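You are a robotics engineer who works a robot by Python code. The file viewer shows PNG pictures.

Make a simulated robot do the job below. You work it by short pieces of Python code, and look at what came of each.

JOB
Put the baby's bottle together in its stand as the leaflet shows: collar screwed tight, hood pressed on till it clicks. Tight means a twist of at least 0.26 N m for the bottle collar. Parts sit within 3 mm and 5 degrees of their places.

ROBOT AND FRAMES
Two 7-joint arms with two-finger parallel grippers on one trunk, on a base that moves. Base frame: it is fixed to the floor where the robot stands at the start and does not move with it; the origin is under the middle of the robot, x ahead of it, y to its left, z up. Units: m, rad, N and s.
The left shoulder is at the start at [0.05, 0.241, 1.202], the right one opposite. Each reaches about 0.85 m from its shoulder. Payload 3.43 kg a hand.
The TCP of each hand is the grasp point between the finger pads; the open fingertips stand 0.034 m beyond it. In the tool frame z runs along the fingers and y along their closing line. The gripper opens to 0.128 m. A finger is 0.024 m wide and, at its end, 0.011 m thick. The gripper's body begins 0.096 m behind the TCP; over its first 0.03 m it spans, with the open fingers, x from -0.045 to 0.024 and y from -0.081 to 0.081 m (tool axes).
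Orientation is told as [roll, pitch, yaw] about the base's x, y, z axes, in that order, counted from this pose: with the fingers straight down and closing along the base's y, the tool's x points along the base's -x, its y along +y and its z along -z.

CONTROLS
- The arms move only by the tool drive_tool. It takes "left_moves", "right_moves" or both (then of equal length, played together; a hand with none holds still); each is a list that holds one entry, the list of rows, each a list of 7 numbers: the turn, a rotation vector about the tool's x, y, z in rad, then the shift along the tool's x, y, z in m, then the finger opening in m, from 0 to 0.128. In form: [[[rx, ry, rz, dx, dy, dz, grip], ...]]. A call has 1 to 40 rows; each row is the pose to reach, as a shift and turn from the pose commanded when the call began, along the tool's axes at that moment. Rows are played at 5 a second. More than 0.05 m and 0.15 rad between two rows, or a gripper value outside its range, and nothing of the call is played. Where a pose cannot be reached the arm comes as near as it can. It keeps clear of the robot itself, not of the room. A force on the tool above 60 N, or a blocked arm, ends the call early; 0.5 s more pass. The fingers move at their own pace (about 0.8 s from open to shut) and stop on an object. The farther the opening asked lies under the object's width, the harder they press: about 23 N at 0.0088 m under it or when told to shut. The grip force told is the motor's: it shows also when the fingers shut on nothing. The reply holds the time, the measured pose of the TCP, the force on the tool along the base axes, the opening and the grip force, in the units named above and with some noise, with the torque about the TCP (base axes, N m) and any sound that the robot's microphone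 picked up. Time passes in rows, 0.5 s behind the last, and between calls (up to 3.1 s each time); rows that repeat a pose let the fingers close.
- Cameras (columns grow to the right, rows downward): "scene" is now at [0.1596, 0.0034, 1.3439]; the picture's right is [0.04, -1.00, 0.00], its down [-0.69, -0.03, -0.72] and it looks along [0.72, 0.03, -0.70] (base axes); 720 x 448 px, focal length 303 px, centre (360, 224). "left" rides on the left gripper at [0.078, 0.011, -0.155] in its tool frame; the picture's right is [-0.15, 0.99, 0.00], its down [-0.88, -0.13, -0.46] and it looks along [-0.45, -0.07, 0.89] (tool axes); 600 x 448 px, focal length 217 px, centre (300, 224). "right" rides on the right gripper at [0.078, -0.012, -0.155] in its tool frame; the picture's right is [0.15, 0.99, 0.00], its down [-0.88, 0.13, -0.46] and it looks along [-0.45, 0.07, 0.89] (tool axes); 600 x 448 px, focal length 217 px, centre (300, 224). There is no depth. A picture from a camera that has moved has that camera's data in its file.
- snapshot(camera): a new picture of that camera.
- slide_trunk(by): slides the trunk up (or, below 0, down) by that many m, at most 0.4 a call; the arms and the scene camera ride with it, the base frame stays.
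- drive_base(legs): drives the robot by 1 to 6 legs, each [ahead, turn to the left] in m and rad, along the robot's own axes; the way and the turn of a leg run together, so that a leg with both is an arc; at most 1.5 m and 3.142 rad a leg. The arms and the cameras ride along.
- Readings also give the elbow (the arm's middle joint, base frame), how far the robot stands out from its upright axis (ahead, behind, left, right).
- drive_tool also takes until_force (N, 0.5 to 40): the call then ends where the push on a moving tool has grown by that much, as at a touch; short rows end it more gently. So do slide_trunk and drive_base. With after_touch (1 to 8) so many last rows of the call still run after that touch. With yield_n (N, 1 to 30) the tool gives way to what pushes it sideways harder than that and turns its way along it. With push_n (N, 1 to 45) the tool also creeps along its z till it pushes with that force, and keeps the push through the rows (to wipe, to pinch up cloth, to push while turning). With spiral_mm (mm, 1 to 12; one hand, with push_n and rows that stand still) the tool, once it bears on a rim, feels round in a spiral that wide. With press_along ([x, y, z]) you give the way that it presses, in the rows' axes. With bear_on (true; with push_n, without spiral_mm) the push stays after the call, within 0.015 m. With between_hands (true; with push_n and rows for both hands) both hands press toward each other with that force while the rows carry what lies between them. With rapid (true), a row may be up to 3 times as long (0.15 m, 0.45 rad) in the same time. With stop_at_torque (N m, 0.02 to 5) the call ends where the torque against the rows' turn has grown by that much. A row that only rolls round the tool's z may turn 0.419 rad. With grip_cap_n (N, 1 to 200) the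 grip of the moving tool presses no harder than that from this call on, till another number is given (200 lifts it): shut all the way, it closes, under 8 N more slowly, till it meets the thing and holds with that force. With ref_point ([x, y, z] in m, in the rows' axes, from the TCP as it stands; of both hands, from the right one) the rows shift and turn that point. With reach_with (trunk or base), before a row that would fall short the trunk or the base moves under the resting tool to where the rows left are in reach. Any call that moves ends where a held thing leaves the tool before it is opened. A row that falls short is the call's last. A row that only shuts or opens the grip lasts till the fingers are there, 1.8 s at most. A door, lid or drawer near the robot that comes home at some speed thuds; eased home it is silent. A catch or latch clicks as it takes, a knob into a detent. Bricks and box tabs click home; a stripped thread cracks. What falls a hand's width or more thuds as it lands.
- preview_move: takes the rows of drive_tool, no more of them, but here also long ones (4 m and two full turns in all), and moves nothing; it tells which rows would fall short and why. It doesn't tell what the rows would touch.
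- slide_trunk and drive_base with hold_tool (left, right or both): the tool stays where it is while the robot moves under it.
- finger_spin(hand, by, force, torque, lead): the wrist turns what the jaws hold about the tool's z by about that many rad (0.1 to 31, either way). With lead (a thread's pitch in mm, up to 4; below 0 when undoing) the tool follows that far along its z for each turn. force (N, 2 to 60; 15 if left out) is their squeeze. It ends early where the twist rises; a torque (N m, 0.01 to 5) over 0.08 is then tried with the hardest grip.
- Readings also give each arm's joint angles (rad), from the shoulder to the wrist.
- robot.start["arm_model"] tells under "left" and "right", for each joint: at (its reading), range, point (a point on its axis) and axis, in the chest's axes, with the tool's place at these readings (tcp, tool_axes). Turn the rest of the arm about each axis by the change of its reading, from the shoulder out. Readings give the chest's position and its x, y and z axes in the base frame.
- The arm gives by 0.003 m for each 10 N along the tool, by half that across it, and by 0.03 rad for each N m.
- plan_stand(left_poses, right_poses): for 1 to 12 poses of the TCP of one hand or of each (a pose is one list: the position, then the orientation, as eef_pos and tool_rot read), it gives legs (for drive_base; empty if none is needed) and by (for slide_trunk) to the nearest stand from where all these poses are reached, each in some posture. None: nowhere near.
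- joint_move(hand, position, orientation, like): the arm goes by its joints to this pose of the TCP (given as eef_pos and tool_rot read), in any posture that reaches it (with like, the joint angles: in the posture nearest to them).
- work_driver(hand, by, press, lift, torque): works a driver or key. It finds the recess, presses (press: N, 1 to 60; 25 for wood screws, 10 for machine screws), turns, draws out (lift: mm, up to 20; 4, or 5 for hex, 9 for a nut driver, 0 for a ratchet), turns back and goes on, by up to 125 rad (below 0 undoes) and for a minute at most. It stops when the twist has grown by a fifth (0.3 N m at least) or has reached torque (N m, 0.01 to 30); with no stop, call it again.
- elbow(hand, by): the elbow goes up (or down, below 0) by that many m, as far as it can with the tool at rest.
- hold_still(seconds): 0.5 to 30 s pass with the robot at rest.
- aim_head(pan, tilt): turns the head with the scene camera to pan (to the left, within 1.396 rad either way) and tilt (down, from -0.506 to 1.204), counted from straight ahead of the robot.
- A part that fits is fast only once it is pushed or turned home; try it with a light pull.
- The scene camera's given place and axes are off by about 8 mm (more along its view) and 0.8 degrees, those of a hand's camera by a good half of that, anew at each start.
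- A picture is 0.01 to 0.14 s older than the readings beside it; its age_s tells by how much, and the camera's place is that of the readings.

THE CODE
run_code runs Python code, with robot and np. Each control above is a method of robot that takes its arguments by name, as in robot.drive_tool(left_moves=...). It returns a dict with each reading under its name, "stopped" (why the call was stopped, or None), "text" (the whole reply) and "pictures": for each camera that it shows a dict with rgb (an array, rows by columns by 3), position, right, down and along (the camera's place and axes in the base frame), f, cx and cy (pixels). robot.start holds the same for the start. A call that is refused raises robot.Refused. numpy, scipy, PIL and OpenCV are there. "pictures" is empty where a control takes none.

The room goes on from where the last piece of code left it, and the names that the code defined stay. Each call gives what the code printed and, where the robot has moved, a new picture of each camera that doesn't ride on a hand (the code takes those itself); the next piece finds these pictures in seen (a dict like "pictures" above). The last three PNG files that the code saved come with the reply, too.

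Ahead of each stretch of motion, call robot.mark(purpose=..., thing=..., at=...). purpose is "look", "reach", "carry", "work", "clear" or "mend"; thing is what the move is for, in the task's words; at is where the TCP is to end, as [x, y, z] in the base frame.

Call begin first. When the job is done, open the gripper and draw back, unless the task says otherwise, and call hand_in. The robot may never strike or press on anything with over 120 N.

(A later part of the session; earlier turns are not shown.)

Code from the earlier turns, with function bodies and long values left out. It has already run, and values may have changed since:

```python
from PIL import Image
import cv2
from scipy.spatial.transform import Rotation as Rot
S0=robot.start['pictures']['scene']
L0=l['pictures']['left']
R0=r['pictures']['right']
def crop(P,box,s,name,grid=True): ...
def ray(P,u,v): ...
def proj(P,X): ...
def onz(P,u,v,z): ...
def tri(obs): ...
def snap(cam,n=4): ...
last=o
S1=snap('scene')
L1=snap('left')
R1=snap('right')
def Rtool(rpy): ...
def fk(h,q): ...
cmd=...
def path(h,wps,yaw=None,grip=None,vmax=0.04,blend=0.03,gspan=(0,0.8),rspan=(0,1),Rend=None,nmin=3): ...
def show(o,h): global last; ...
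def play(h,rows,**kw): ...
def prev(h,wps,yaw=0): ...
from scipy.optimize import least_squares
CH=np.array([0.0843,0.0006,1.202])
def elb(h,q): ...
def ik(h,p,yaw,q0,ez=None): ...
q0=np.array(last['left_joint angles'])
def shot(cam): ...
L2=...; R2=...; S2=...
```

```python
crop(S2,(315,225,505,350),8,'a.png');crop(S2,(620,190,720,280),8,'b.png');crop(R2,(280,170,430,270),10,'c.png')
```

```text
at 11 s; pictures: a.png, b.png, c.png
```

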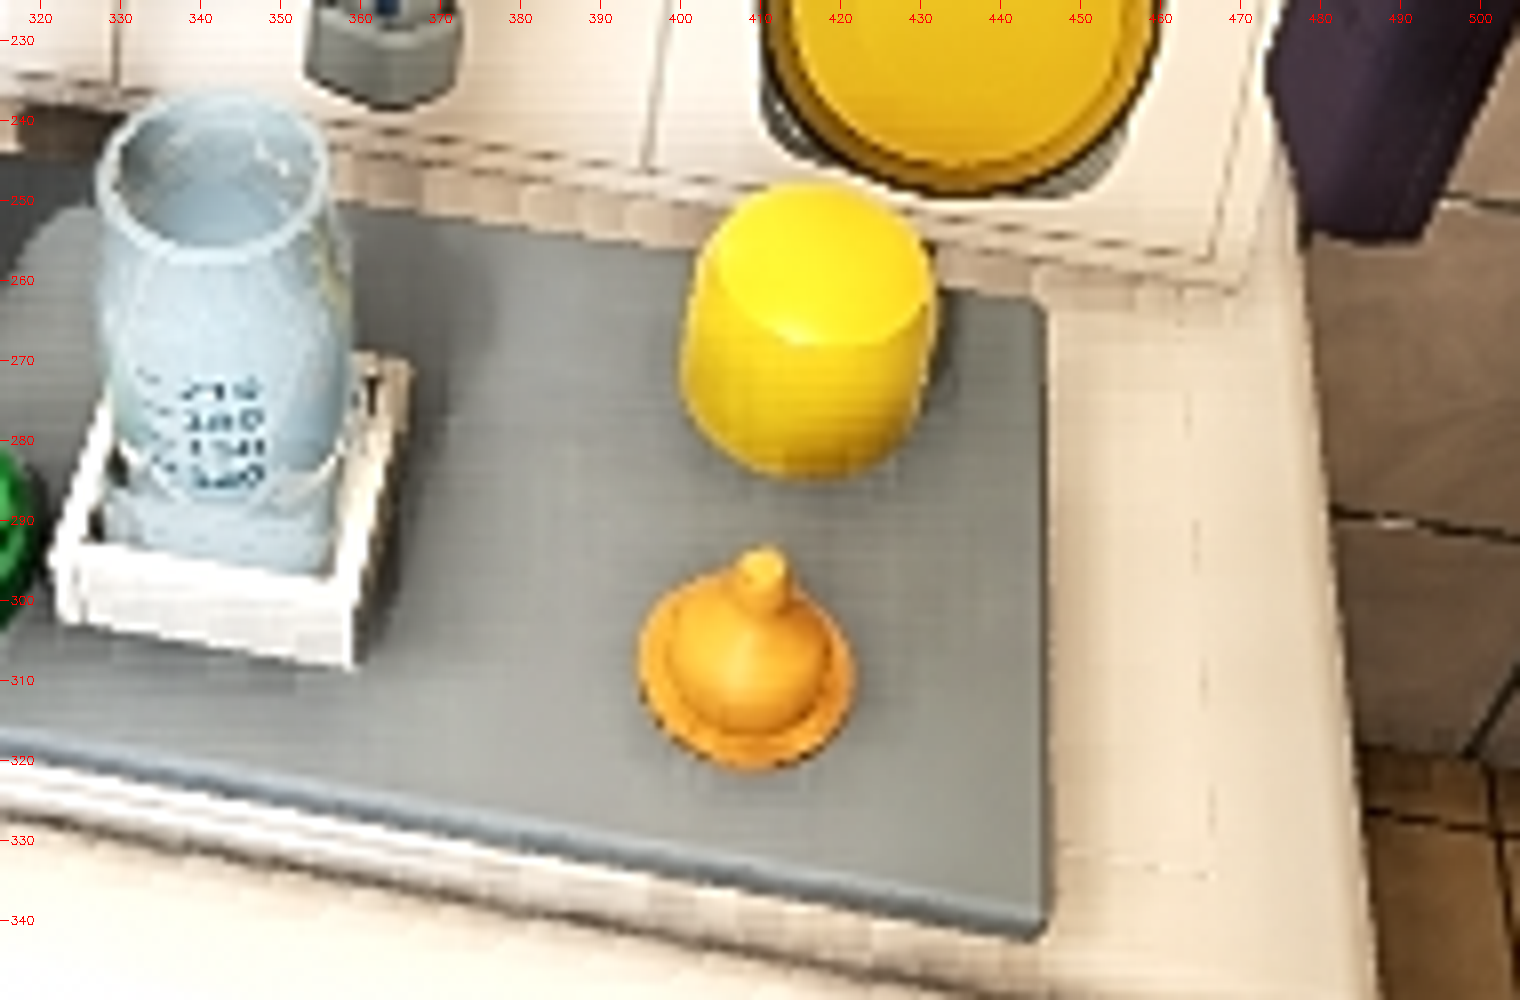

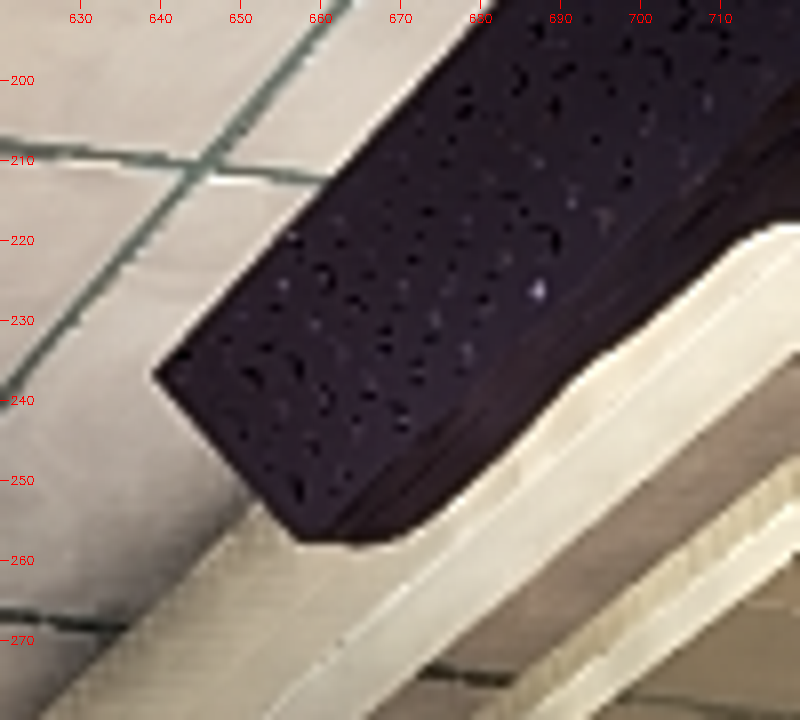

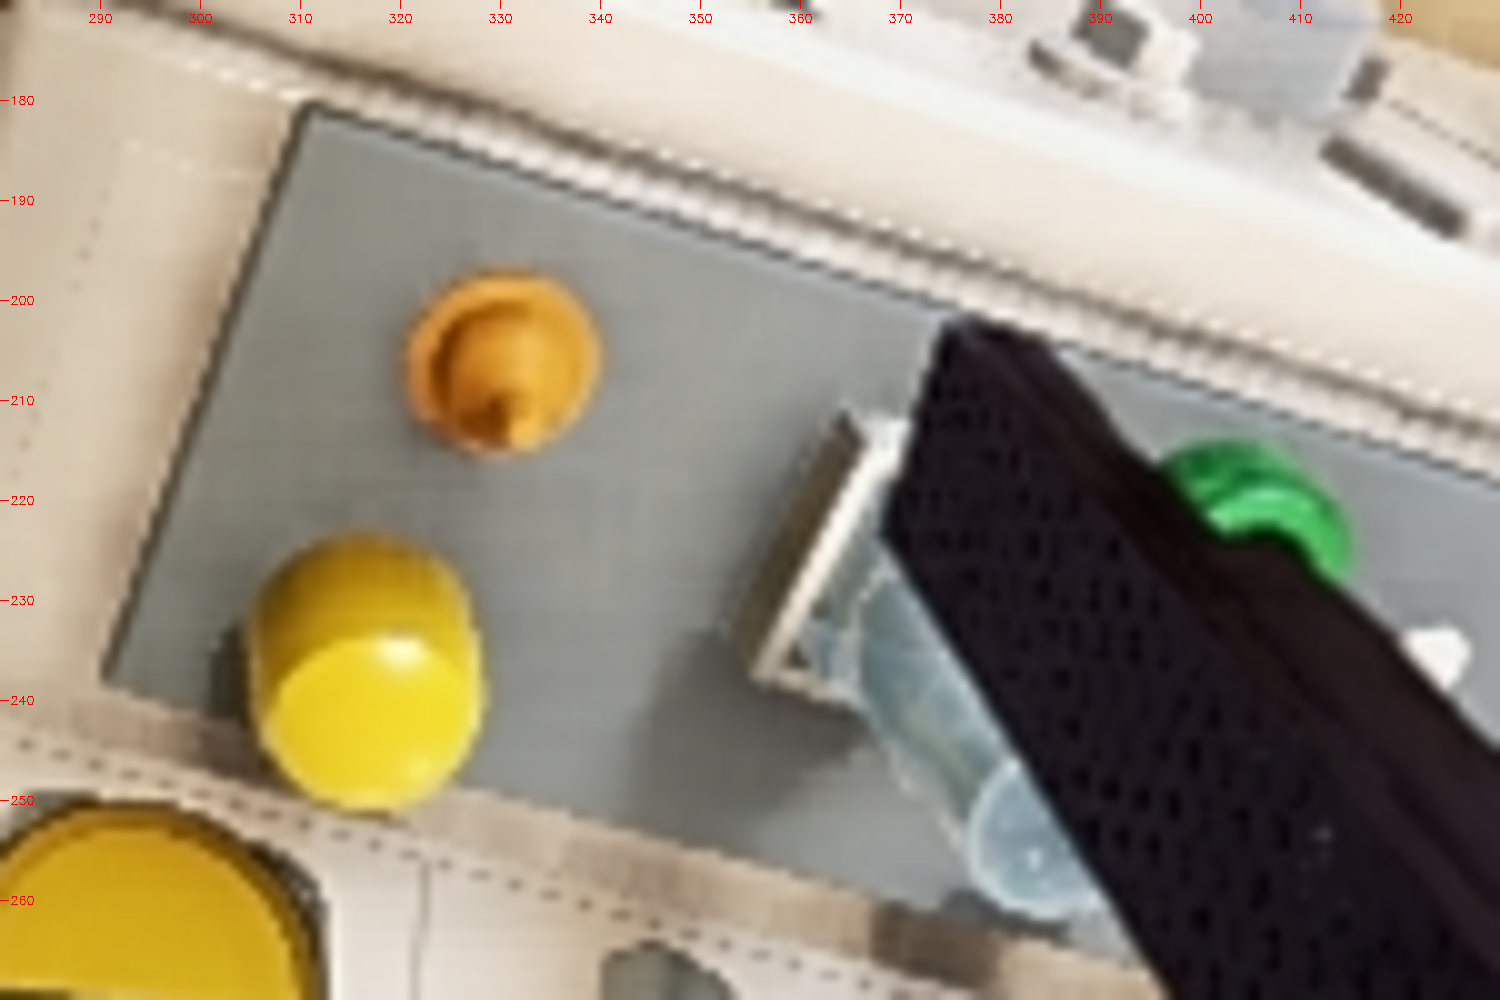

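```python
from scipy.ndimage import map_coordinates, gaussian_filter
PICS={'S0':S0,'S1':S1,'S2':S2,'L0':L0,'L1':L1,'L2':L2,'R0':R0,'R1':R1,'R2':R2}
def camR(P):
    M=np.stack([P['right'],P['down'],P['along']],1);U,_,V=np.linalg.svd(M);return U@V
MNT={}
for h,s in (('left',1),('right',-1)):
    M=np.array([[-0.146*s,0.989,0],[-0.881,-0.13*s,-0.455],[-0.450,-0.066*s,0.890]]).T;U,_,V=np.linalg.svd(M)
    MNT[h]=(np.array([0.078,0.0115*s,-0.155]),U@V)
def base_pose(P):
    if P['cam']=='scene': return np.array(P['position']),camR(P)
    h=P['cam'];t,M=MNT[h];Ra=camR(P)@M.T;pa=P['position']-Ra@t
    Rb=Rtool(P['o'][h+'_tool_rot']);pb=np.array(P['o'][h+'_eef_pos'])
    return (pa+pb)/2,Rot.from_matrix([Ra,Rb]).mean().as_matrix()
def rv2(v): return cv2.Rodrigues(np.asarray(v,float))[0]
V={}
for c in ('scene','left','right'): V['m_'+c]=np.zeros(6)
def addpic(n,P): PICS[n]=P;P['bp']=base_pose(P);V['p_'+n]=np.zeros(6)
for n,P in list(PICS.items()): addpic(n,P)
def toolpose(n,V=V):
    p,R=PICS[n]['bp'];d=V['p_'+n];return p+d[:3],rv2(d[3:])@R
def cam(n,V=V):
    P=PICS[n];p,R=toolpose(n,V);m=V['m_'+P['cam']]
    if P['cam']!='scene': t,M=MNT[P['cam']];p=p+R@t;R=R@M
    p=p+R@m[:3];R=R@rv2(m[3:])
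    return dict(position=p,right=R[:,0],down=R[:,1],along=R[:,2],f=P['f'],cx=P['cx'],cy=P['cy'],rgb=P['rgb'])
def onzv(C,uv,z):
    d=C['along']+np.outer((uv[:,0]-C['cx'])/C['f'],C['right'])+np.outer((uv[:,1]-C['cy'])/C['f'],C['down'])
    t=(z-C['position'][2])/d[:,2];return C['position']+d*t[:,None],t/C['f']
PT={'matFR':{'S0':(437.7,296.3),'S2':(446.2,339.5),'L2':(132.2,155.2),'R0':(305.6,213.2),'R2':(311,180.8)},
'matBR':{'S0':(437.8,233.2),'S2':(445.8,262.6),'R0':(287.5,264),'R2':(290.7,238.5)},
'matFL':{'S0':(251,266.5),'S2':(238.8,302),'L2':(345.6,125.7),'L1':(134.5,219)},
'matBL':{'S0':(281.2,213.2),'S2':(273.2,238),'L2':(348,216.3)},
'stFR':{'S2':(359.3,299.6),'L2':(215.9,163.3),'L1':(15.8,235.3),'L0':(45.7,269.6)},
'stBL':{'L2':(264.7,198),'L1':(67.5,265),'L0':(91.5,294.8)},
'stBR':{'S0':(366.2,238),'S2':(366.7,270.2),'R0':(347.6,264.6),'R2':(355,238)},
'white':{'S0':(279,250),'S2':(269.9,282.9),'L2':(322.3,159.5),'L1':(118,240.7)},
'tip':{'S2':(410.3,296),'L2':(164.4,181.5),'S0':(405.7,258.2)},
'knob':{'S2':(300.2,223.3),'L2':(295,222.8)},
'hole':{'S2':(301.8,289.3),'L2':(280.3,159.2),'L1':(73.5,239.5),'S0':(308.1,253.3),'L0':(98.2,273)},
}
for k,o in PT.items(): V['x_'+k]=tri([(PICS[n],*uv) for n,uv in o.items()])[0]
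# finger corners: (picture, hand's picture at same time, sx, sy, opening, uv)
FG=[('L2','L2',1,-1,.128,(224.9,204.2)),('L2','L2',-1,-1,.128,(232,225.3)),('L2','L2',1,1,.128,(367.2,184.2)),('L2','L2',-1,1,.128,(367.3,207.6)),
('R2','R2',1,-1,.128,(240.6,183.8)),('R2','R2',-1,-1,.128,(240.8,206.5)),('R2','R2',1,1,.128,(374.3,202.5)),('R2','R2',-1,1,.128,(368,223.3)),
('S2','L2',1,1,.128,(221.8,204.5)),('S2','L2',-1,1,.128,(229,195.3)),('S2','R2',-1,-1,.128,(638.8,236.7)),('S2','R2',1,-1,.128,(657.5,257.8))]
V['fw']=np.array([0.011,0.0,0.034])
g=np.array([onz(R0,*uv,0) for uv in [(297,123),(352.5,143),(403.3,161),(450.3,178),(435.5,98.5)]]);print(g)
d=g[3]-g[0];V['grid']=np.array([g[0,0],g[0,1],np.arctan2(-d[0],d[1]),np.linalg.norm(g[4]-g[2]),np.linalg.norm(d)/3])
GL={};CE={};CIRC={}
def gridc(X,G):
    c,s=np.cos(G[2]),np.sin(G[2]);d=X[:,:2]-G[:2];return np.stack([d@[c,s],d@[-s,c]],1)
def resid(V,parts=False):
    r={};C={n:cam(n,V) for n in PICS}
    for c,(a,b) in {'scene':(.008,.014),'left':(.004,.008),'right':(.004,.008)}.items(): r['m'+c]=V['m_'+c]/np.r_[[a]*3,[b]*3]
    for n in PICS: r['p'+n]=V['p_'+n]/np.r_[[.0006]*3,[.0015]*3]
    for k,o in PT.items():
        for n,uv in o.items(): r[k+n]=(proj(C[n],V['x_'+k])-uv)/0.5
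    for i,(n,m,sx,sy,w,uv) in enumerate(FG):
        p,R=toolpose(m,V);r[f'fg{i}{n}']=(proj(C[n],p+R@[sx*V['fw'][0],sy*(w/2+V['fw'][1]),V['fw'][2]])-uv)/0.35
    r['fw']=(V['fw']-[0.011,0,0.034])/[.001,.0004,.0004]
    for n,(uv,ax,idx) in GL.items():
        X,sc=onzv(C[n],uv,0);gc=gridc(X,V['grid']);r['grid'+n]=(gc[np.arange(len(ax)),ax]-idx*V['grid'][3+ax])/sc/0.8
    for (n,ob,ci),uv in CE.items():
        z,rad=V['c_'+ob+'_'+ci];X,sc=onzv(C[n],uv,z);r[n+ob+ci]=(np.linalg.norm(X[:,:2]-V['o_'+ob],axis=1)-rad)/sc/0.7
    return r if parts else np.concatenate(list(r.values()))
def solve(verbose=True):
    keys=list(V);ix=np.cumsum([0]+[len(V[k]) for k in keys])
    un=lambda x:{k:x[ix[i]:ix[i+1]] for i,k in enumerate(keys)}
    s=least_squares(lambda x:resid(un(x)),np.concatenate([V[k] for k in keys]),loss='soft_l1',x_scale=1e-3,max_nfev=25)
    V.update(un(s.x));global SD;SD=un(np.sqrt(np.diag(np.linalg.pinv(s.jac.T@s.jac))))
    if verbose:
        for k in keys:
            if not k.startswith('p_') and (verbose is True or k.startswith(verbose)): print(k,V[k].round(4),'+-',(SD[k]*1e3).round(1))
        print({k:round(float(np.sqrt(np.mean(v**2))),1) for k,v in resid(V,True).items() if np.sqrt(np.mean(v**2))>1.1})
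def samp(img,uv): return map_coordinates(img,[uv[...,1]-.5,uv[...,0]-.5],order=3,mode='nearest')
def findgrid(n,polys,w=3):
    C=cam(n);G=V['grid'];img=gaussian_filter(C['rgb'].astype(float).mean(2),0.6);mask=np.zeros(img.shape,np.uint8)
    for p in polys: cv2.fillPoly(mask,[np.array(p,np.int32)],1)
    c,s=np.cos(G[2]),np.sin(G[2]);E=np.array([[c,s,0],[-s,c,0]]);out=[]
    ts=np.arange(-w-2,w+2.01,0.1)
    for ax in (0,1):
        for i in range(-8,10):
            for t in np.arange(-8,10,0.2)+0.1:
                X=np.r_[G[:2],0]+E[ax]*i*G[3+ax]+E[1-ax]*t*G[4-ax]
                if (X-C['position'])@C['along']<0.2: continue
                u=proj(C,X)
                if not(6<u[0]<img.shape[1]-6 and 6<u[1]<img.shape[0]-6) or not mask[int(u[1]),int(u[0])]: continue
                d=proj(C,X+E[1-ax]*.01)-u;d/=np.linalg.norm(d);nn=np.array([-d[1],d[0]])
                q=u+ts[:,None,None]*nn+np.arange(-3,4)[None,:,None]*d
                pr=map_coordinates(img,[q[...,1]-.5,q[...,0]-.5],order=1).mean(1)
                sc=np.minimum(pr[:-40],pr[40:])-pr[20:-20];j=np.argmax((pr[:-40]+pr[40:])/2-pr[20:-20])
                if sc[j]>8 and 0<j<len(sc)-1: out.append((*(u+ts[20+j]*nn),ax,i))
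    out=np.array(out);GL[n]=(out[:,:2],out[:,2].astype(int),out[:,3]);print(n,len(out))
solve(False)
findgrid('R0',[[(180,5),(285,5),(285,90),(420,100),(470,50),(595,40),(595,250),(300,135),(280,140),(270,180),(180,175)]])
findgrid('R2',[[(180,5),(285,5),(285,90),(420,100),(470,50),(595,40),(595,230),(300,115),(280,120),(265,175),(180,175)]])
findgrid('L0',[[(30,100),(210,85),(215,5),(595,5),(595,215),(420,190),(400,155),(50,150)]])
findgrid('L1',[[(30,100),(210,85),(215,5),(595,5),(595,200),(490,160),(400,138),(50,130)]])
findgrid('L2',[[(40,5),(100,5),(150,60),(290,30),(295,5),(595,5),(595,35),(320,60),(200,88),(95,115)]])
findgrid('S0',[[(5,300),(30,305),(110,375),(260,410),(420,440),(5,443)],[(480,315),(555,320),(590,440),(430,440)]])
findgrid('S2',[[(5,340),(100,410),(230,440),(5,443)],[(495,330),(565,340),(600,440),(470,440)]])
solve()
```

```text
[[ 0.31186231 -0.182259    0.        ]
 [ 0.36931842  0.14969041  0.        ]
 [ 0.42431236  0.47671415  0.        ]
 [ 0.48098381  0.80248178  0.        ]
 [ 0.08850955  0.52910145  0.        ]]
R0 113
R2 84
L0 87
L1 82
L2 8
S0 23
S2 12
m_scene [-0.0027  0.0044  0.0142 -0.0031  0.0073  0.0141] +- [1.5 1.3 1.2 2.9 2.7 1.9]
m_left [ 0.0032  0.0019  0.0044  0.0045  0.0002 -0.0032] +- [0.4 0.6 1.5 2.8 1.8 1.5]
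m_right [-0.0085  0.0026 -0.0075 -0.003   0.0062  0.0033] +- [0.5 0.6 1.7 2.3 1.7 1.6]
x_matFR [ 0.4842 -0.1295  0.8337] +- [1.1 0.8 1.9]
x_matBR [ 0.6454 -0.156   0.8385] +- [2.8 1.  3.5]
x_matFL [0.5472 0.2424 0.8333] +- [1.1 0.9 1.5]
x_matBL [0.7115 0.2145 0.8339] +- [2.7 1.4 3.4]
x_stFR [0.538  0.0181 0.8618] +- [1.1 1.  1.7]
x_stBL [0.6191 0.0747 0.8615] +- [1.2 1.4 2. ]
x_stBR [0.6062 0.0056 0.8613] +- [2.4 0.9 3.1]
x_white [0.5868 0.1914 0.8412] +- [1.1 0.8 1.5]
x_tip [ 0.5388 -0.0698  0.8789] +- [1.2 0.9 1.9]
x_knob [0.6416 0.1267 0.9487] +- [1.5 0.9 2.2]
x_hole [0.5629 0.1234 0.8595] +- [1.  0.8 1.5]
fw [0.0113 0.0004 0.034 ] +- [0.1 0.5 0.4]
grid [ 0.3149 -0.1798 -0.1657  0.3426  0.3375] +- [2.6 1.5 1.5 0.8 0.6]
{'mright': 1.2, 'stFRS2': 1.9, 'holeS2': 1.1}
at 11 s; pictures: none, as the robot has not moved
```

```python
POLY={'R0':[[(180,5),(285,5),(285,90),(420,100),(470,50),(595,40),(595,250),(300,135),(280,140),(270,180),(180,175)]],
'R2':[[(180,5),(285,5),(285,90),(420,100),(470,50),(595,40),(595,230),(300,115),(280,120),(265,175),(180,175)]],
'L0':[[(30,100),(210,85),(215,5),(595,5),(595,215),(420,190),(400,155),(50,150)]],
'L1':[[(30,100),(210,85),(215,5),(595,5),(595,200),(490,160),(400,138),(50,130)]],
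'L2':[[(40,5),(100,5),(150,60),(290,30),(295,5),(595,5),(595,35),(320,60),(200,88),(95,115)]],
'S0':[[(5,300),(30,305),(110,375),(260,410),(420,440),(5,443)],[(480,315),(555,320),(590,440),(430,440)]],
'S2':[[(5,340),(100,410),(230,440),(5,443)],[(495,330),(565,340),(600,440),(470,440)]]}
for n,p in POLY.items(): findgrid(n,p)
_res0=resid
EXTRA={'matflat':lambda V:np.array([V['x_mat'+k][2]-V['x_matFL'][2] for k in('FR','BR','BL')])/0.0003}
def resid(V,parts=False):
    r=_res0(V,True)
    for k,f in EXTRA.items(): r[k]=f(V)
    return r if parts else np.concatenate(list(r.values()))
def circ(xy,z,r,a): return np.stack([xy[0]+r*np.cos(a),xy[1]+r*np.sin(a),np.full(len(a),z)],1)
FEAT={'blue':lambda I:I[...,2]-I[...,0],'green':lambda I:I[...,1]-I[...,0]/2-I[...,2]/2,'yel':lambda I:I[...,0]-I[...,2],'lum':lambda I:I.mean(2),'G':lambda I:I[...,1],'nB':lambda I:-I[...,2],'nR':lambda I:-I[...,0]}
def edgepts(C,xy,z,r,feat,a0=0,a1=360,w=2.,sign=1,thr=10,ridge=False,step=15):
    img=gaussian_filter(FEAT[feat](C['rgb'].astype(float)),0.5);a=np.radians(np.arange(a0,a1,step))
    u=proj(C,circ(xy,z,r,a));d=proj(C,circ(xy,z,r,a+.01))-u;d/=np.linalg.norm(d,axis=1)[:,None];nn=np.stack([-d[:,1],d[:,0]],1)
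    nn*=np.sign(((proj(C,circ(xy,z,r+.001,a))-u)*nn).sum(1))[:,None]
    ts=np.arange(-w-1.5,w+1.51,.05);pr=samp(img,u[:,None]+ts[None,:,None]*nn[:,None])
    sc=sign*((pr[:,30:-30]-(pr[:,:-60]+pr[:,60:])/2) if ridge else (pr[:,15:-45]-pr[:,45:-15]))
    j=sc.argmax(1);ok=(sc.max(1)>thr)&(j>0)&(j<sc.shape[1]-1)
    return (u+ts[30+j][:,None]*nn)[ok]
def edge(n,ob,ci,feat,*a,**k):
    e=edgepts(cam(n),V['o_'+ob],*V['c_'+ob+'_'+ci],feat,*a,**k)
    if len(e): CE[(n,ob,ci)]=e
def overlay(n,box,s,name,extra=(),obs=None):
    C=cam(n);crop(C,box,s,name);a=np.array(Image.open(name));T=lambda u:((u-box[:2])*s).round().astype(np.int32)
    an=np.linspace(0,2*np.pi,48)
    for k in V:
        if k.startswith('c_') and (obs is None or k.split('_')[1] in obs):
            for u in T(proj(C,circ(V['o_'+k.split('_')[1]],*V[k],an))): cv2.circle(a,tuple(map(int,u)),1,(255,0,255),-1)
    for xy,z,r in extra:
        for u in T(proj(C,circ(xy,z,r,an))): cv2.circle(a,tuple(map(int,u)),1,(255,0,0),-1)
    for (m,ob,ci),uv in CE.items():
        if m==n:
            for u in T(uv): cv2.circle(a,tuple(map(int,u)),3,(0,0,0),1)
    Image.fromarray(a).save(name)
m=tri([(cam('S2'),341.6,247.3),(cam('L2'),223,201),(cam('L0'),18,319.5)])[0];print(m)
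hd=tri([(cam('S2'),417,258),(cam('R2'),316.8,242.3),(cam('L2'),178.5,227)])[0];print(hd)
V['o_bottle']=m[:2].copy();V['c_bottle_rim']=np.array([m[2],0.0205])
V['o_vent']=V['x_knob'][:2].copy();V['c_vent_fl']=np.array([0.939,0.0225]);V['c_vent_knob']=np.array([0.949,0.0095])
V['o_collar']=V['x_hole'][:2].copy();V['c_collar_hole']=np.array([0.8595,0.0175]);V['c_collar_bot']=np.array([0.834,0.029])
V['o_teat']=V['x_tip'][:2].copy();V['c_teat_fl']=np.array([0.8355,0.024])
V['o_hood']=hd[:2].copy();V['c_hood_top']=np.array([hd[2],0.0245]);V['c_hood_bot']=np.array([0.834,0.029])
def alledges(w):
    edge('S2','bottle','rim','lum',ridge=True,thr=5,w=w);edge('L2','bottle','rim','lum',40,300,ridge=True,thr=5,w=w);edge('L0','bottle','rim','lum',20,190,ridge=True,thr=4,w=w)
    edge('L2','vent','fl','nR',w=w);edge('S2','vent','fl','nR',-75,106,w=w);edge('L1','vent','fl','nR',-150,25,w=w)
    edge('L2','vent','knob','G',thr=4,w=w);edge('S2','vent','knob','G',60,320,thr=4,w=w)
    for n in ('L2','S2','L1','L0','S0'): edge(n,'collar','hole','G',sign=-1,w=w)
    edge('S2','collar','bot','green',130,280,w=w);edge('L1','collar','bot','green',40,170,w=w);edge('L2','collar','bot','green',110,220,w=w)
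    edge('S2','teat','fl','yel',40,320,w=w);edge('L2','teat','fl','yel',-20,220,w=w);edge('R2','teat','fl','yel',50,350,w=w);edge('R0','teat','fl','yel',60,330,w=w)
    edge('S2','hood','top','G',100,240,w=w);edge('R2','hood','top','G',130,270,w=w);edge('L2','hood','top','G',80,180,w=w)
    edge('S2','hood','bot','yel',100,240,w=w);edge('R2','hood','bot','yel',130,270,w=w);edge('L2','hood','bot','yel',100,190,w=w)
alledges(2.5);solve(False);alledges(1.2);solve()
overlay('L2',(150,130,330,245),8,'a.png');overlay('S2',(270,205,450,330),8,'b.png');overlay('L1',(30,210,130,320),8,'c.png')
```

```text
R0 144
R2 118
L0 145
L1 124
L2 21
S0 46
S2 26
[0.57736368 0.04660211 0.9597806 ]
[ 0.62133419 -0.09131443  0.88024936]
m_scene [-0.0018  0.0047  0.014  -0.0025  0.0055  0.0136] +- [0.9 0.9 1.1 1.8 1.6 1.5]
m_left [ 0.0031  0.0021  0.0042  0.0057  0.0009 -0.0027] +- [0.3 0.5 1.  1.8 1.3 1.4]
m_right [-0.0086  0.0029 -0.0082 -0.0021  0.0064  0.0037] +- [0.4 0.5 1.2 1.7 1.4 1.5]
x_matFR [ 0.484  -0.1294  0.8337] +- [0.9 0.7 1.2]
x_matBR [ 0.6491 -0.1566  0.8338] +- [1.4 1.  1.2]
x_matFL [0.5469 0.2427 0.8337] +- [1.  0.8 1.2]
x_matBL [0.7115 0.215  0.8337] +- [1.3 1.  1.2]
x_stFR [0.5377 0.0181 0.8612] +- [0.9 1.  1.2]
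x_stBL [0.6188 0.0749 0.8611] +- [1.  1.3 1.5]
x_stBR [0.6061 0.0057 0.8615] +- [2.2 0.9 2.9]
x_white [0.5867 0.1917 0.8411] +- [0.9 0.7 1.2]
x_tip [ 0.5387 -0.0697  0.8788] +- [1.  0.9 1.6]
x_knob [0.6414 0.1269 0.9488] +- [1.5 0.8 2.2]
x_hole [0.5627 0.1236 0.8592] +- [0.8 0.7 1.1]
fw [0.0113 0.0005 0.034 ] +- [0.1 0.3 0.4]
grid [ 0.3136 -0.1789 -0.166   0.3426  0.3377] +- [1.7 0.9 1.3 0.5 0.3]
o_bottle [0.5782 0.0463] +- [0.7 0.6]
c_bottle_rim [0.9591 0.0221] +- [0.9 0.2]
o_vent [0.6413 0.1268] +- [0.7 0.6]
c_vent_fl [0.9392 0.0236] +- [1.  0.2]
c_vent_knob [0.9478 0.0109] +- [1.  0.2]
o_collar [0.5634 0.1235] +- [0.6 0.6]
c_collar_hole [0.8593 0.0179] +- [0.9 0.1]
c_collar_bot [0.8357 0.0295] +- [1.1 0.5]
o_teat [ 0.5396 -0.0705] +- [0.7 0.5]
c_teat_fl [0.8368 0.0239] +- [1.2 0.2]
o_hood [ 0.622  -0.0911] +- [1.1 0.6]
c_hood_top [0.8811 0.0254] +- [2.1 1. ]
c_hood_bot [0.8343 0.0287] +- [2.2 1. ]
{'mright': 1.3, 'stFRS2': 2.5}
at 11 s; pictures: a.png, b.png, c.png
```

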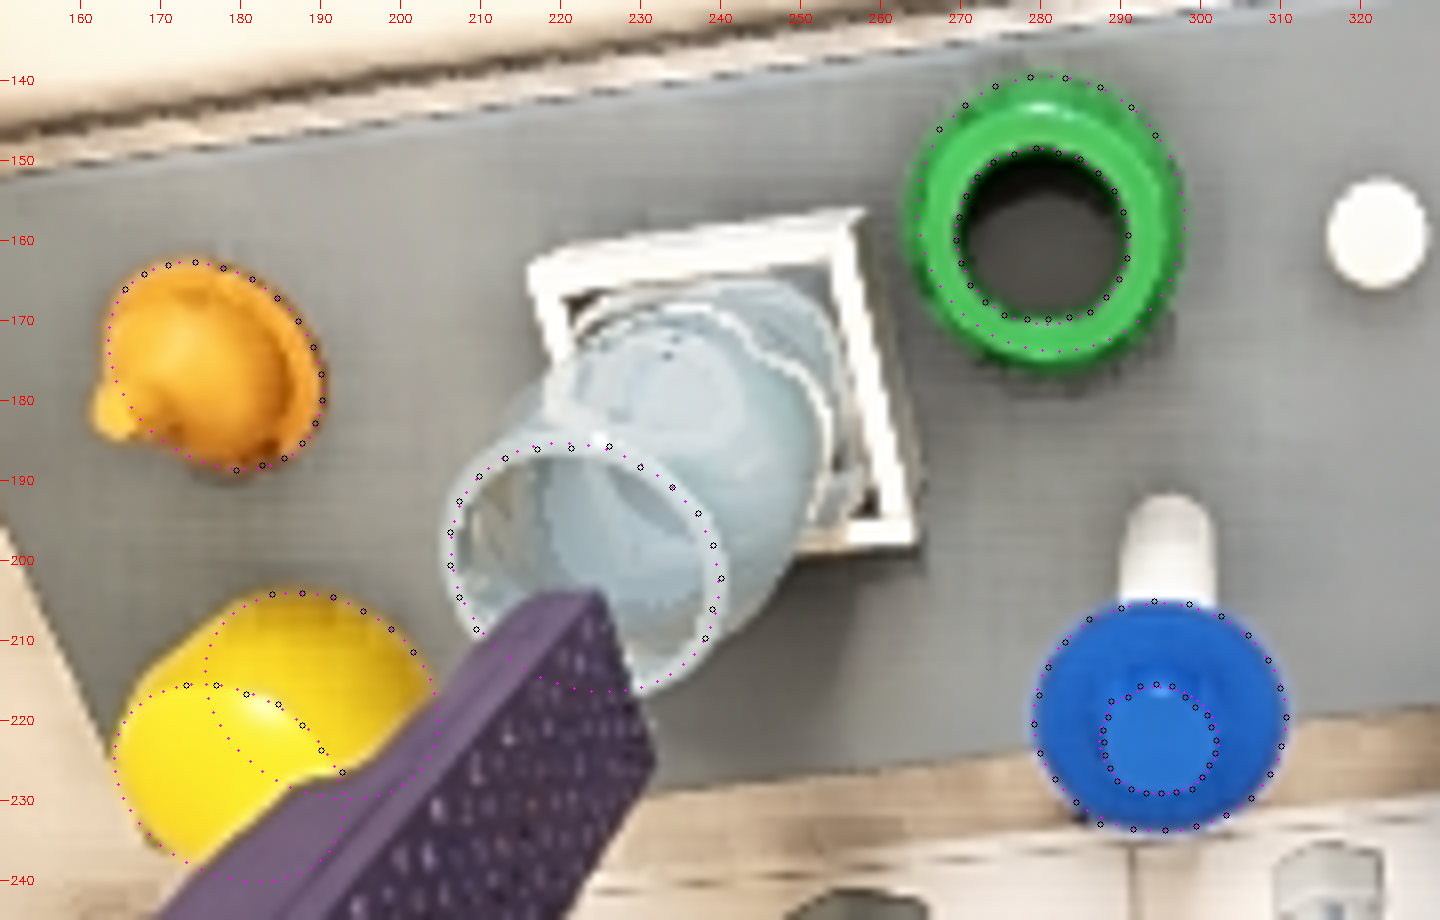

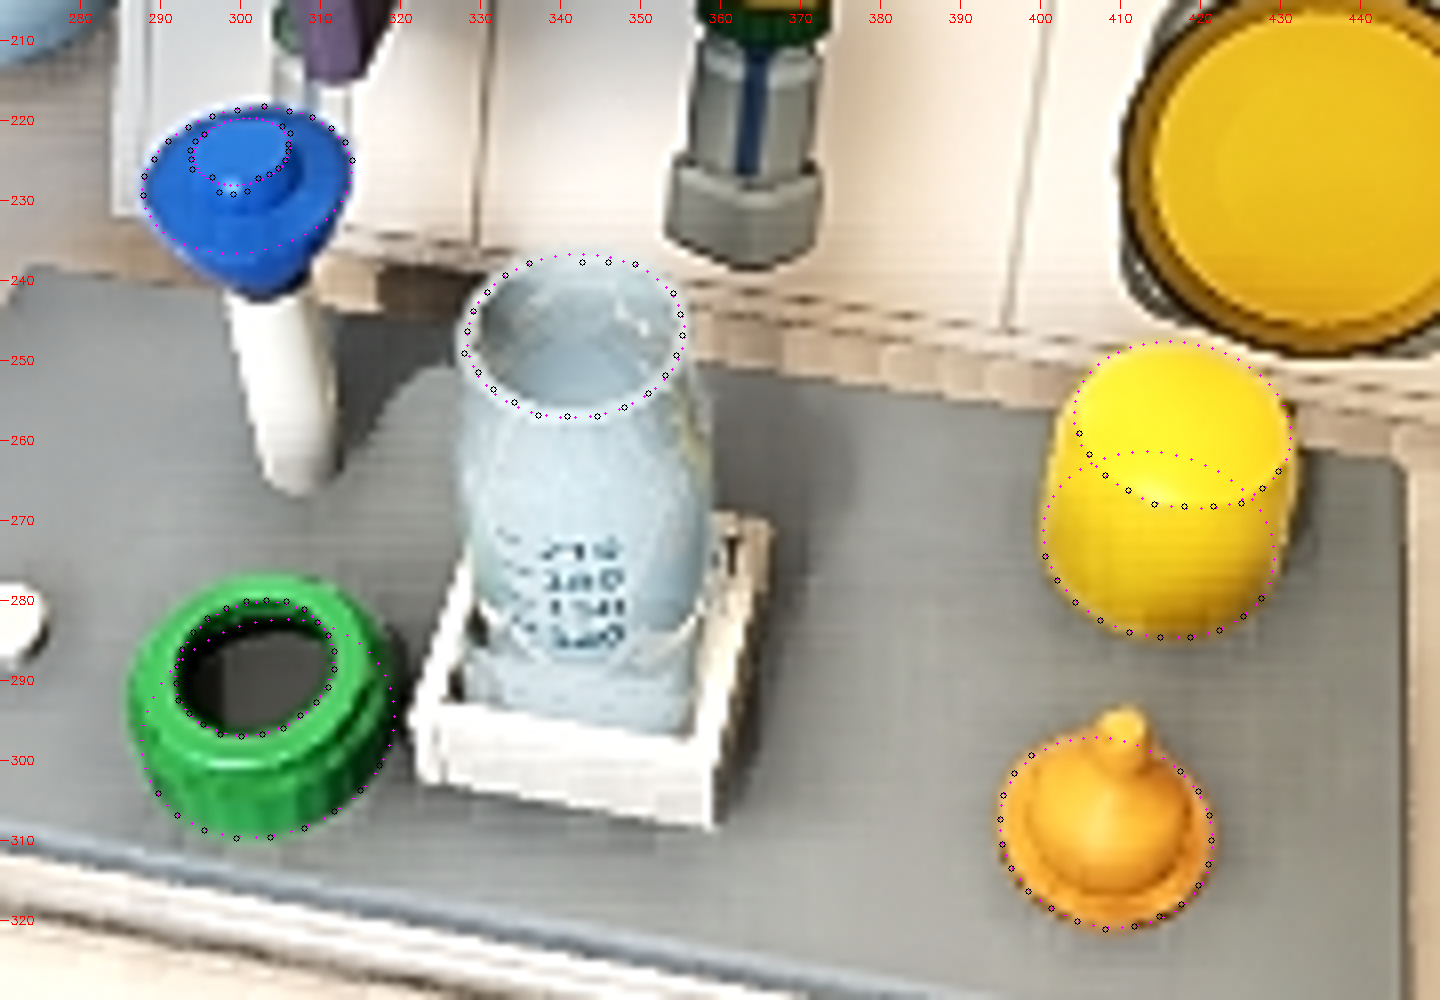

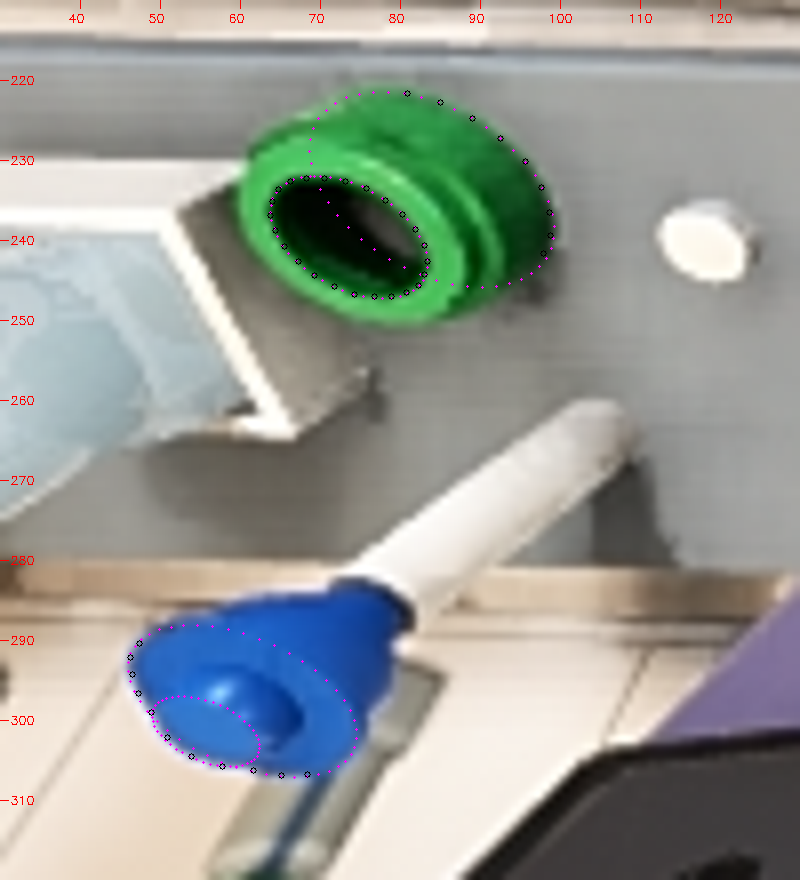

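```python
print(onz(cam('S2'),307.3,263.3,0.834),onz(cam('L2'),296.2,196.5,0.834))
del PT['stFR']['S2']
for n in ('S2','S0'): del CE[(n,'collar','hole')]; edge(n,'collar','hole','G',90,300,sign=-1,w=1.2); del PT['hole'][n]
robot.mark(purpose='reach',thing='blue vent insert',at=[0.6413,0.1268,0.9745])
o=play('left',path('left',[[0.6413,0.1268,1.03],[0.6413,0.1268,0.995]],grip=0.044,vmax=0.03))
addpic('L3',shot('left'));addpic('S3',shot('scene'))
overlay('L3',(120,60,380,260),6,'a.png');overlay('S3',(260,180,450,330),8,'b.png')
```

```text
[0.64129662 0.12841325 0.834     ] [0.64134629 0.1268793  0.834     ]
time_s: 12.3
left_eef_pos: [0.6427, 0.1267, 0.996]
left_tool_rot: [0.002, -0.004, -0.15]
left_force: [-1.5, -0.4, 0.7]
left_torque: [-0.02, -0.02, 0.01]
left_grip_width: 0.0446
left_finger_force: 0.1
left_joint angles: [1.552, 0.377, -1.438, 1.234, 1.51, -1.682, 0.702]
left_elbow: [0.4297, 0.3387, 1.1979]
left joints allow a turn about the tool's z of: [3.665, -2.269]
trunk travel left (down, up): [-0.373, 0.028]
robot x, y, heading: [0.0831, 0.001, 0.002]
chest position: [0.0842, 0.0001, 1.2016]
stops so far: 1
cmd [0.6413 0.1268 0.995 ] fk [0.6419 0.126  0.9958] [ 0.0007 -0.0029 -0.1502]
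at 12 s; pictures: scene, a.png, b.png
```

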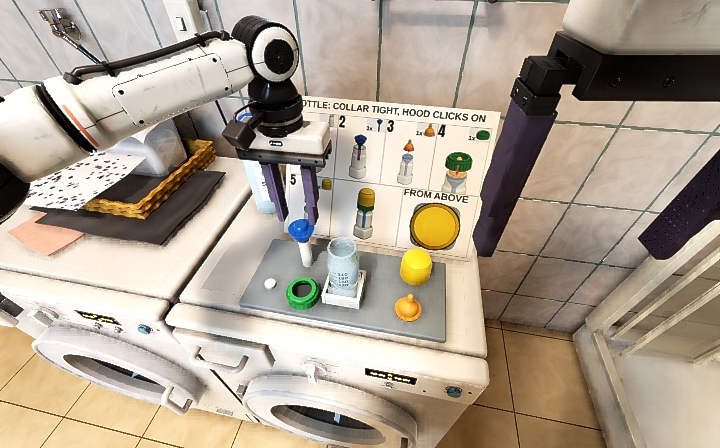

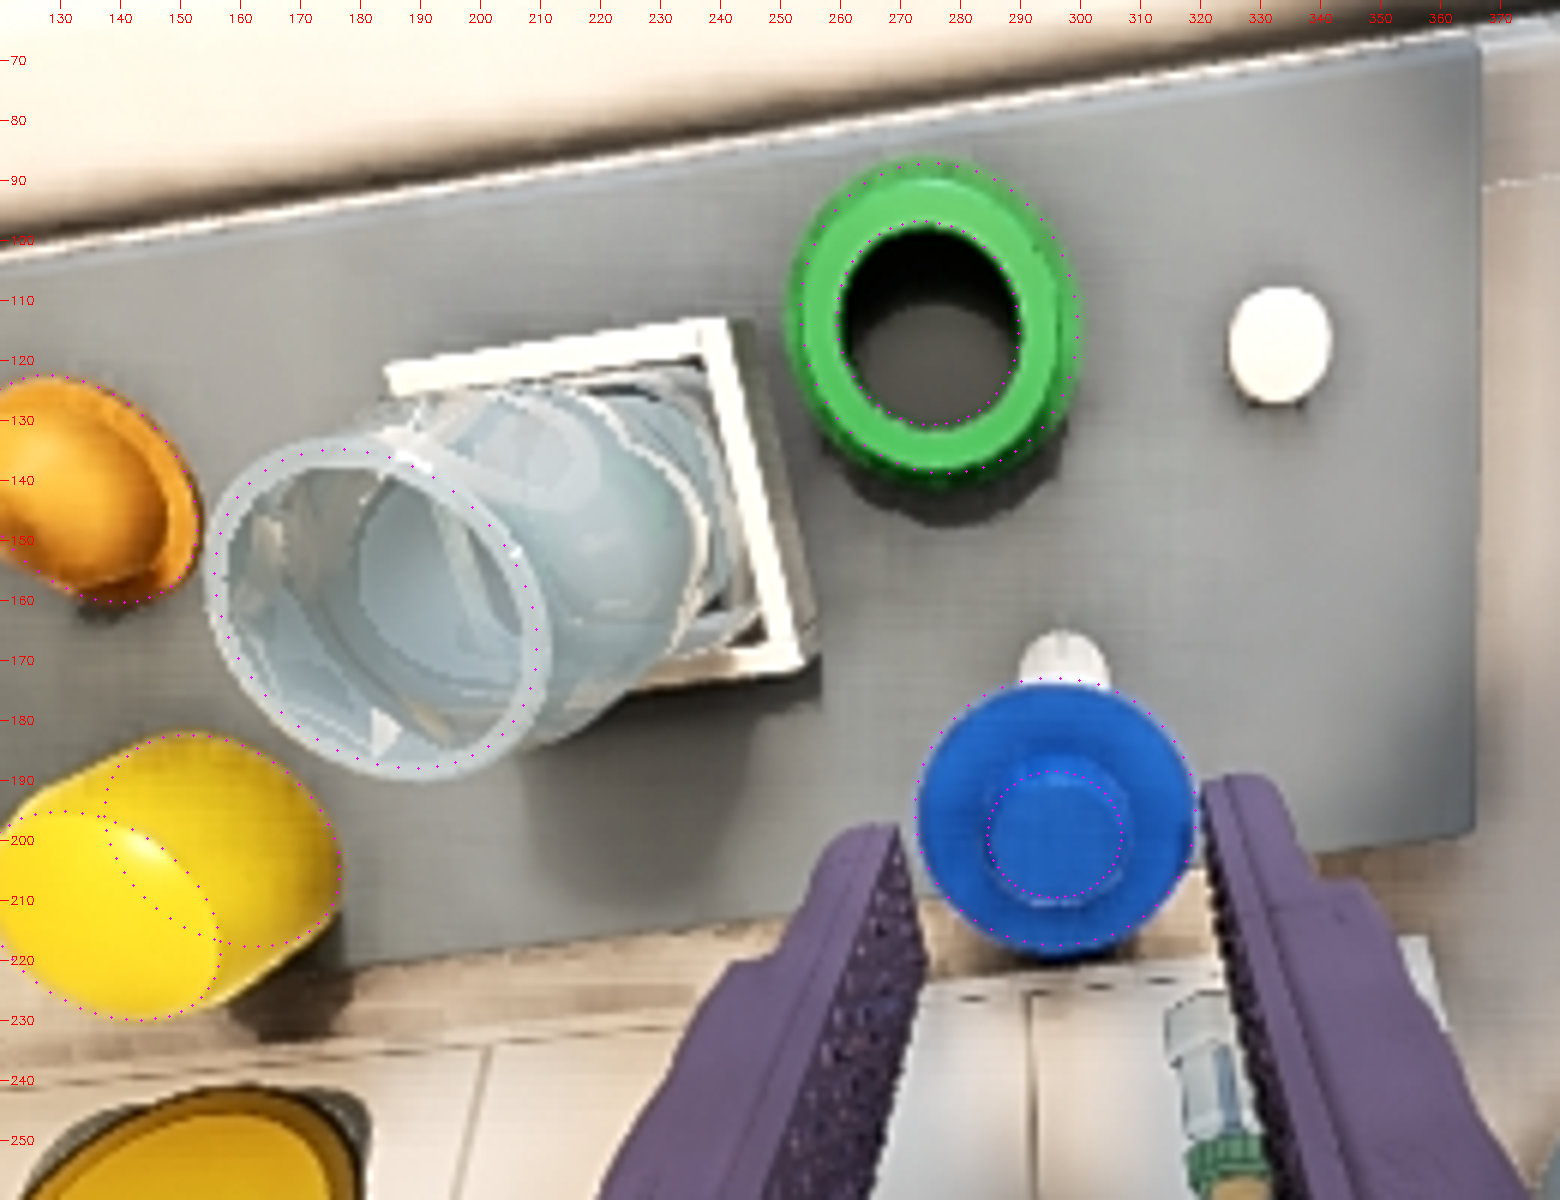

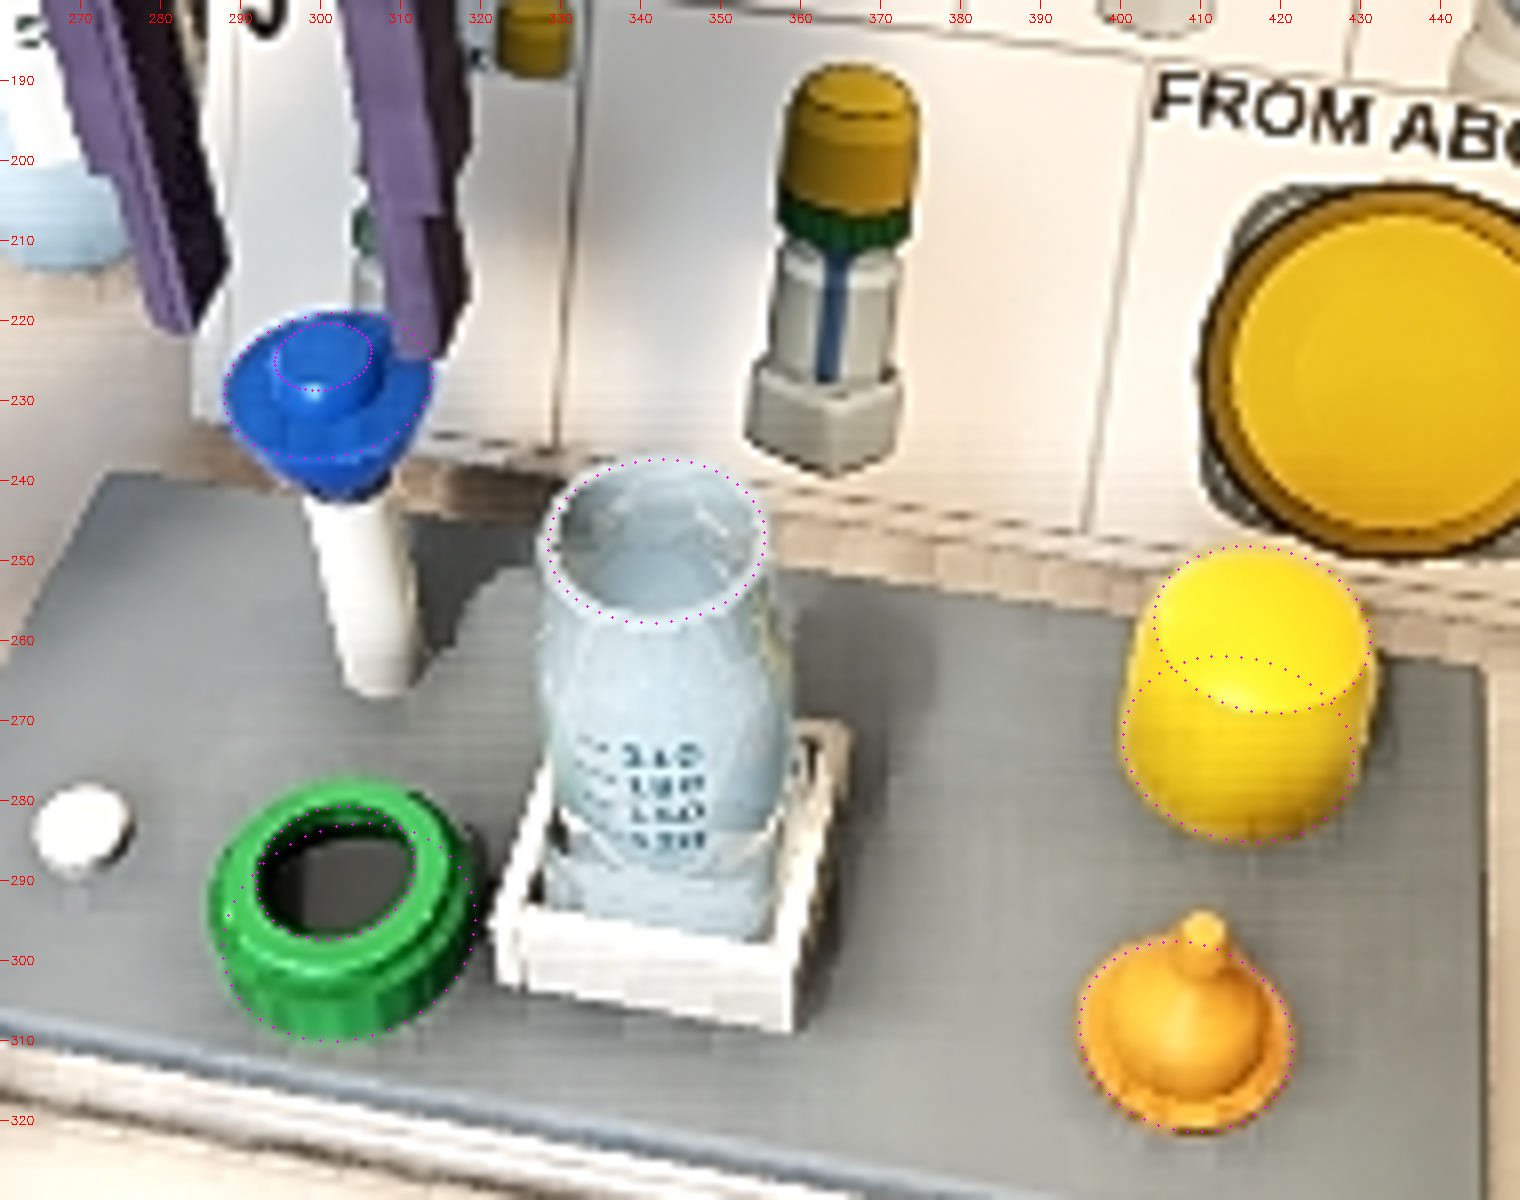

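```python
PT['matFL']['L3']=(366.6,68);PT['matBL']['L3']=(366,198.3);PT['stFR']['L3']=(183.8,121.3);PT['stBL']['L3']=(254,171.7);PT['white']['L3']=(333.4,117.4)
edge('L3','vent','fl','blue');edge('L3','collar','hole','G',sign=-1);edge('L3','teat','fl','yel',-20,220);edge('L3','hood','bot','yel',60,190);edge('L3','hood','top','G',60,180)
V['c_bottle_out']=np.array([0.959,0.0238]);V['c_bottle_in']=np.array([0.959,0.0205])
edge('L3','bottle','out','lum',thr=6,w=1.5);edge('L3','bottle','in','lum',sign=-1,thr=6,w=1.5)
EXTRA['rimz']=lambda V:np.array([V['c_bottle_out'][0]-V['c_bottle_rim'][0],V['c_bottle_in'][0]-V['c_bottle_rim'][0]])/0.0002
FG+=[('L3','L3',1,-1,.0446,(269.5,197.3)),('L3','L3',-1,-1,.0446,(274.8,220)),('L3','L3',1,1,.0446,(320,190.3))]
solve(('o_','c_','m_l','fw'));print(toolpose('L3')[0])
x,y=V['o_vent'];z=V['c_vent_fl'][0]+0.002+0.034;print(x,y,z)
assert abs(x-.6413)<.002 and abs(y-.1268)<.002 and abs(z-.975)<.002
rows=path('left',[[x-0.0005,y+0.0003,z-0.0003]],grip=0.034,nmin=4)
rows+= [rows[-1][:6]+[0.013]]*2
o=play('left',rows)
addpic('L4',shot('left'));addpic('S4',shot('scene'))
overlay('L4',(240,160,360,260),8,'a.png');overlay('S4',(270,200,350,270),10,'b.png')
```

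```text
m_left [ 0.0031  0.0021  0.0042  0.0055  0.0008 -0.0029] +- [0.3 0.4 0.8 1.7 1.2 1.3]
fw [0.0114 0.0006 0.034 ] +- [0.1 0.2 0.4]
o_bottle [0.5782 0.0461] +- [0.5 0.4]
c_bottle_rim [0.9594 0.0221] +- [0.8 0.2]
o_vent [0.6419 0.1266] +- [0.6 0.4]
c_vent_fl [0.9392 0.0237] +- [0.9 0.2]
c_vent_knob [0.9476 0.0109] +- [0.9 0.2]
o_collar [0.5639 0.1233] +- [0.5 0.4]
c_collar_hole [0.8592 0.0179] +- [0.8 0.1]
c_collar_bot [0.8357 0.0296] +- [1.1 0.5]
o_teat [ 0.5399 -0.0706] +- [0.6 0.4]
c_teat_fl [0.8369 0.0239] +- [1.  0.2]
o_hood [ 0.6219 -0.0911] +- [0.7 0.6]
c_hood_top [0.8812 0.0251] +- [1.6 0.9]
c_hood_bot [0.8351 0.0289] +- [1.6 0.8]
c_bottle_out [0.9593 0.0239] +- [0.8 0.2]
c_bottle_in [0.9596 0.0203] +- [0.8 0.2]
{'mright': 1.3, 'pL1': 1.2, 'fg0L2': 1.2}
[0.64206327 0.12716951 0.99536559]
0.6418842445856756 0.1265768262093714 0.9751557641656285
time_s: 14.3
left_eef_pos: [0.6426, 0.1253, 0.9744]
left_tool_rot: [0.0, -0.004, -0.15]
left_force: [0.7, -0.6, 0.1]
left_mean force: [-0.17, 0.1, 0.35]
left_torque: [-0.04, -0.01, 0.0]
left_grip_width: 0.0231
left_finger_force: 22.4
left_joint angles: [1.515, 0.379, -1.447, 1.243, 1.485, -1.649, 0.705]
left_elbow: [0.4324, 0.3395, 1.185]
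left joints allow a turn about the tool's z of: [3.665, -2.269]
trunk travel left (down, up): [-0.373, 0.028]
robot x, y, heading: [0.0831, 0.001, 0.002]
chest position: [0.0842, 0.0001, 1.2016]
stops so far: 1
cmd [0.6414 0.1269 0.9749] fk [0.6412 0.1248 0.9746] [ 0.0008 -0.004  -0.1522]
at 14 s; pictures: scene, a.png, b.png
```

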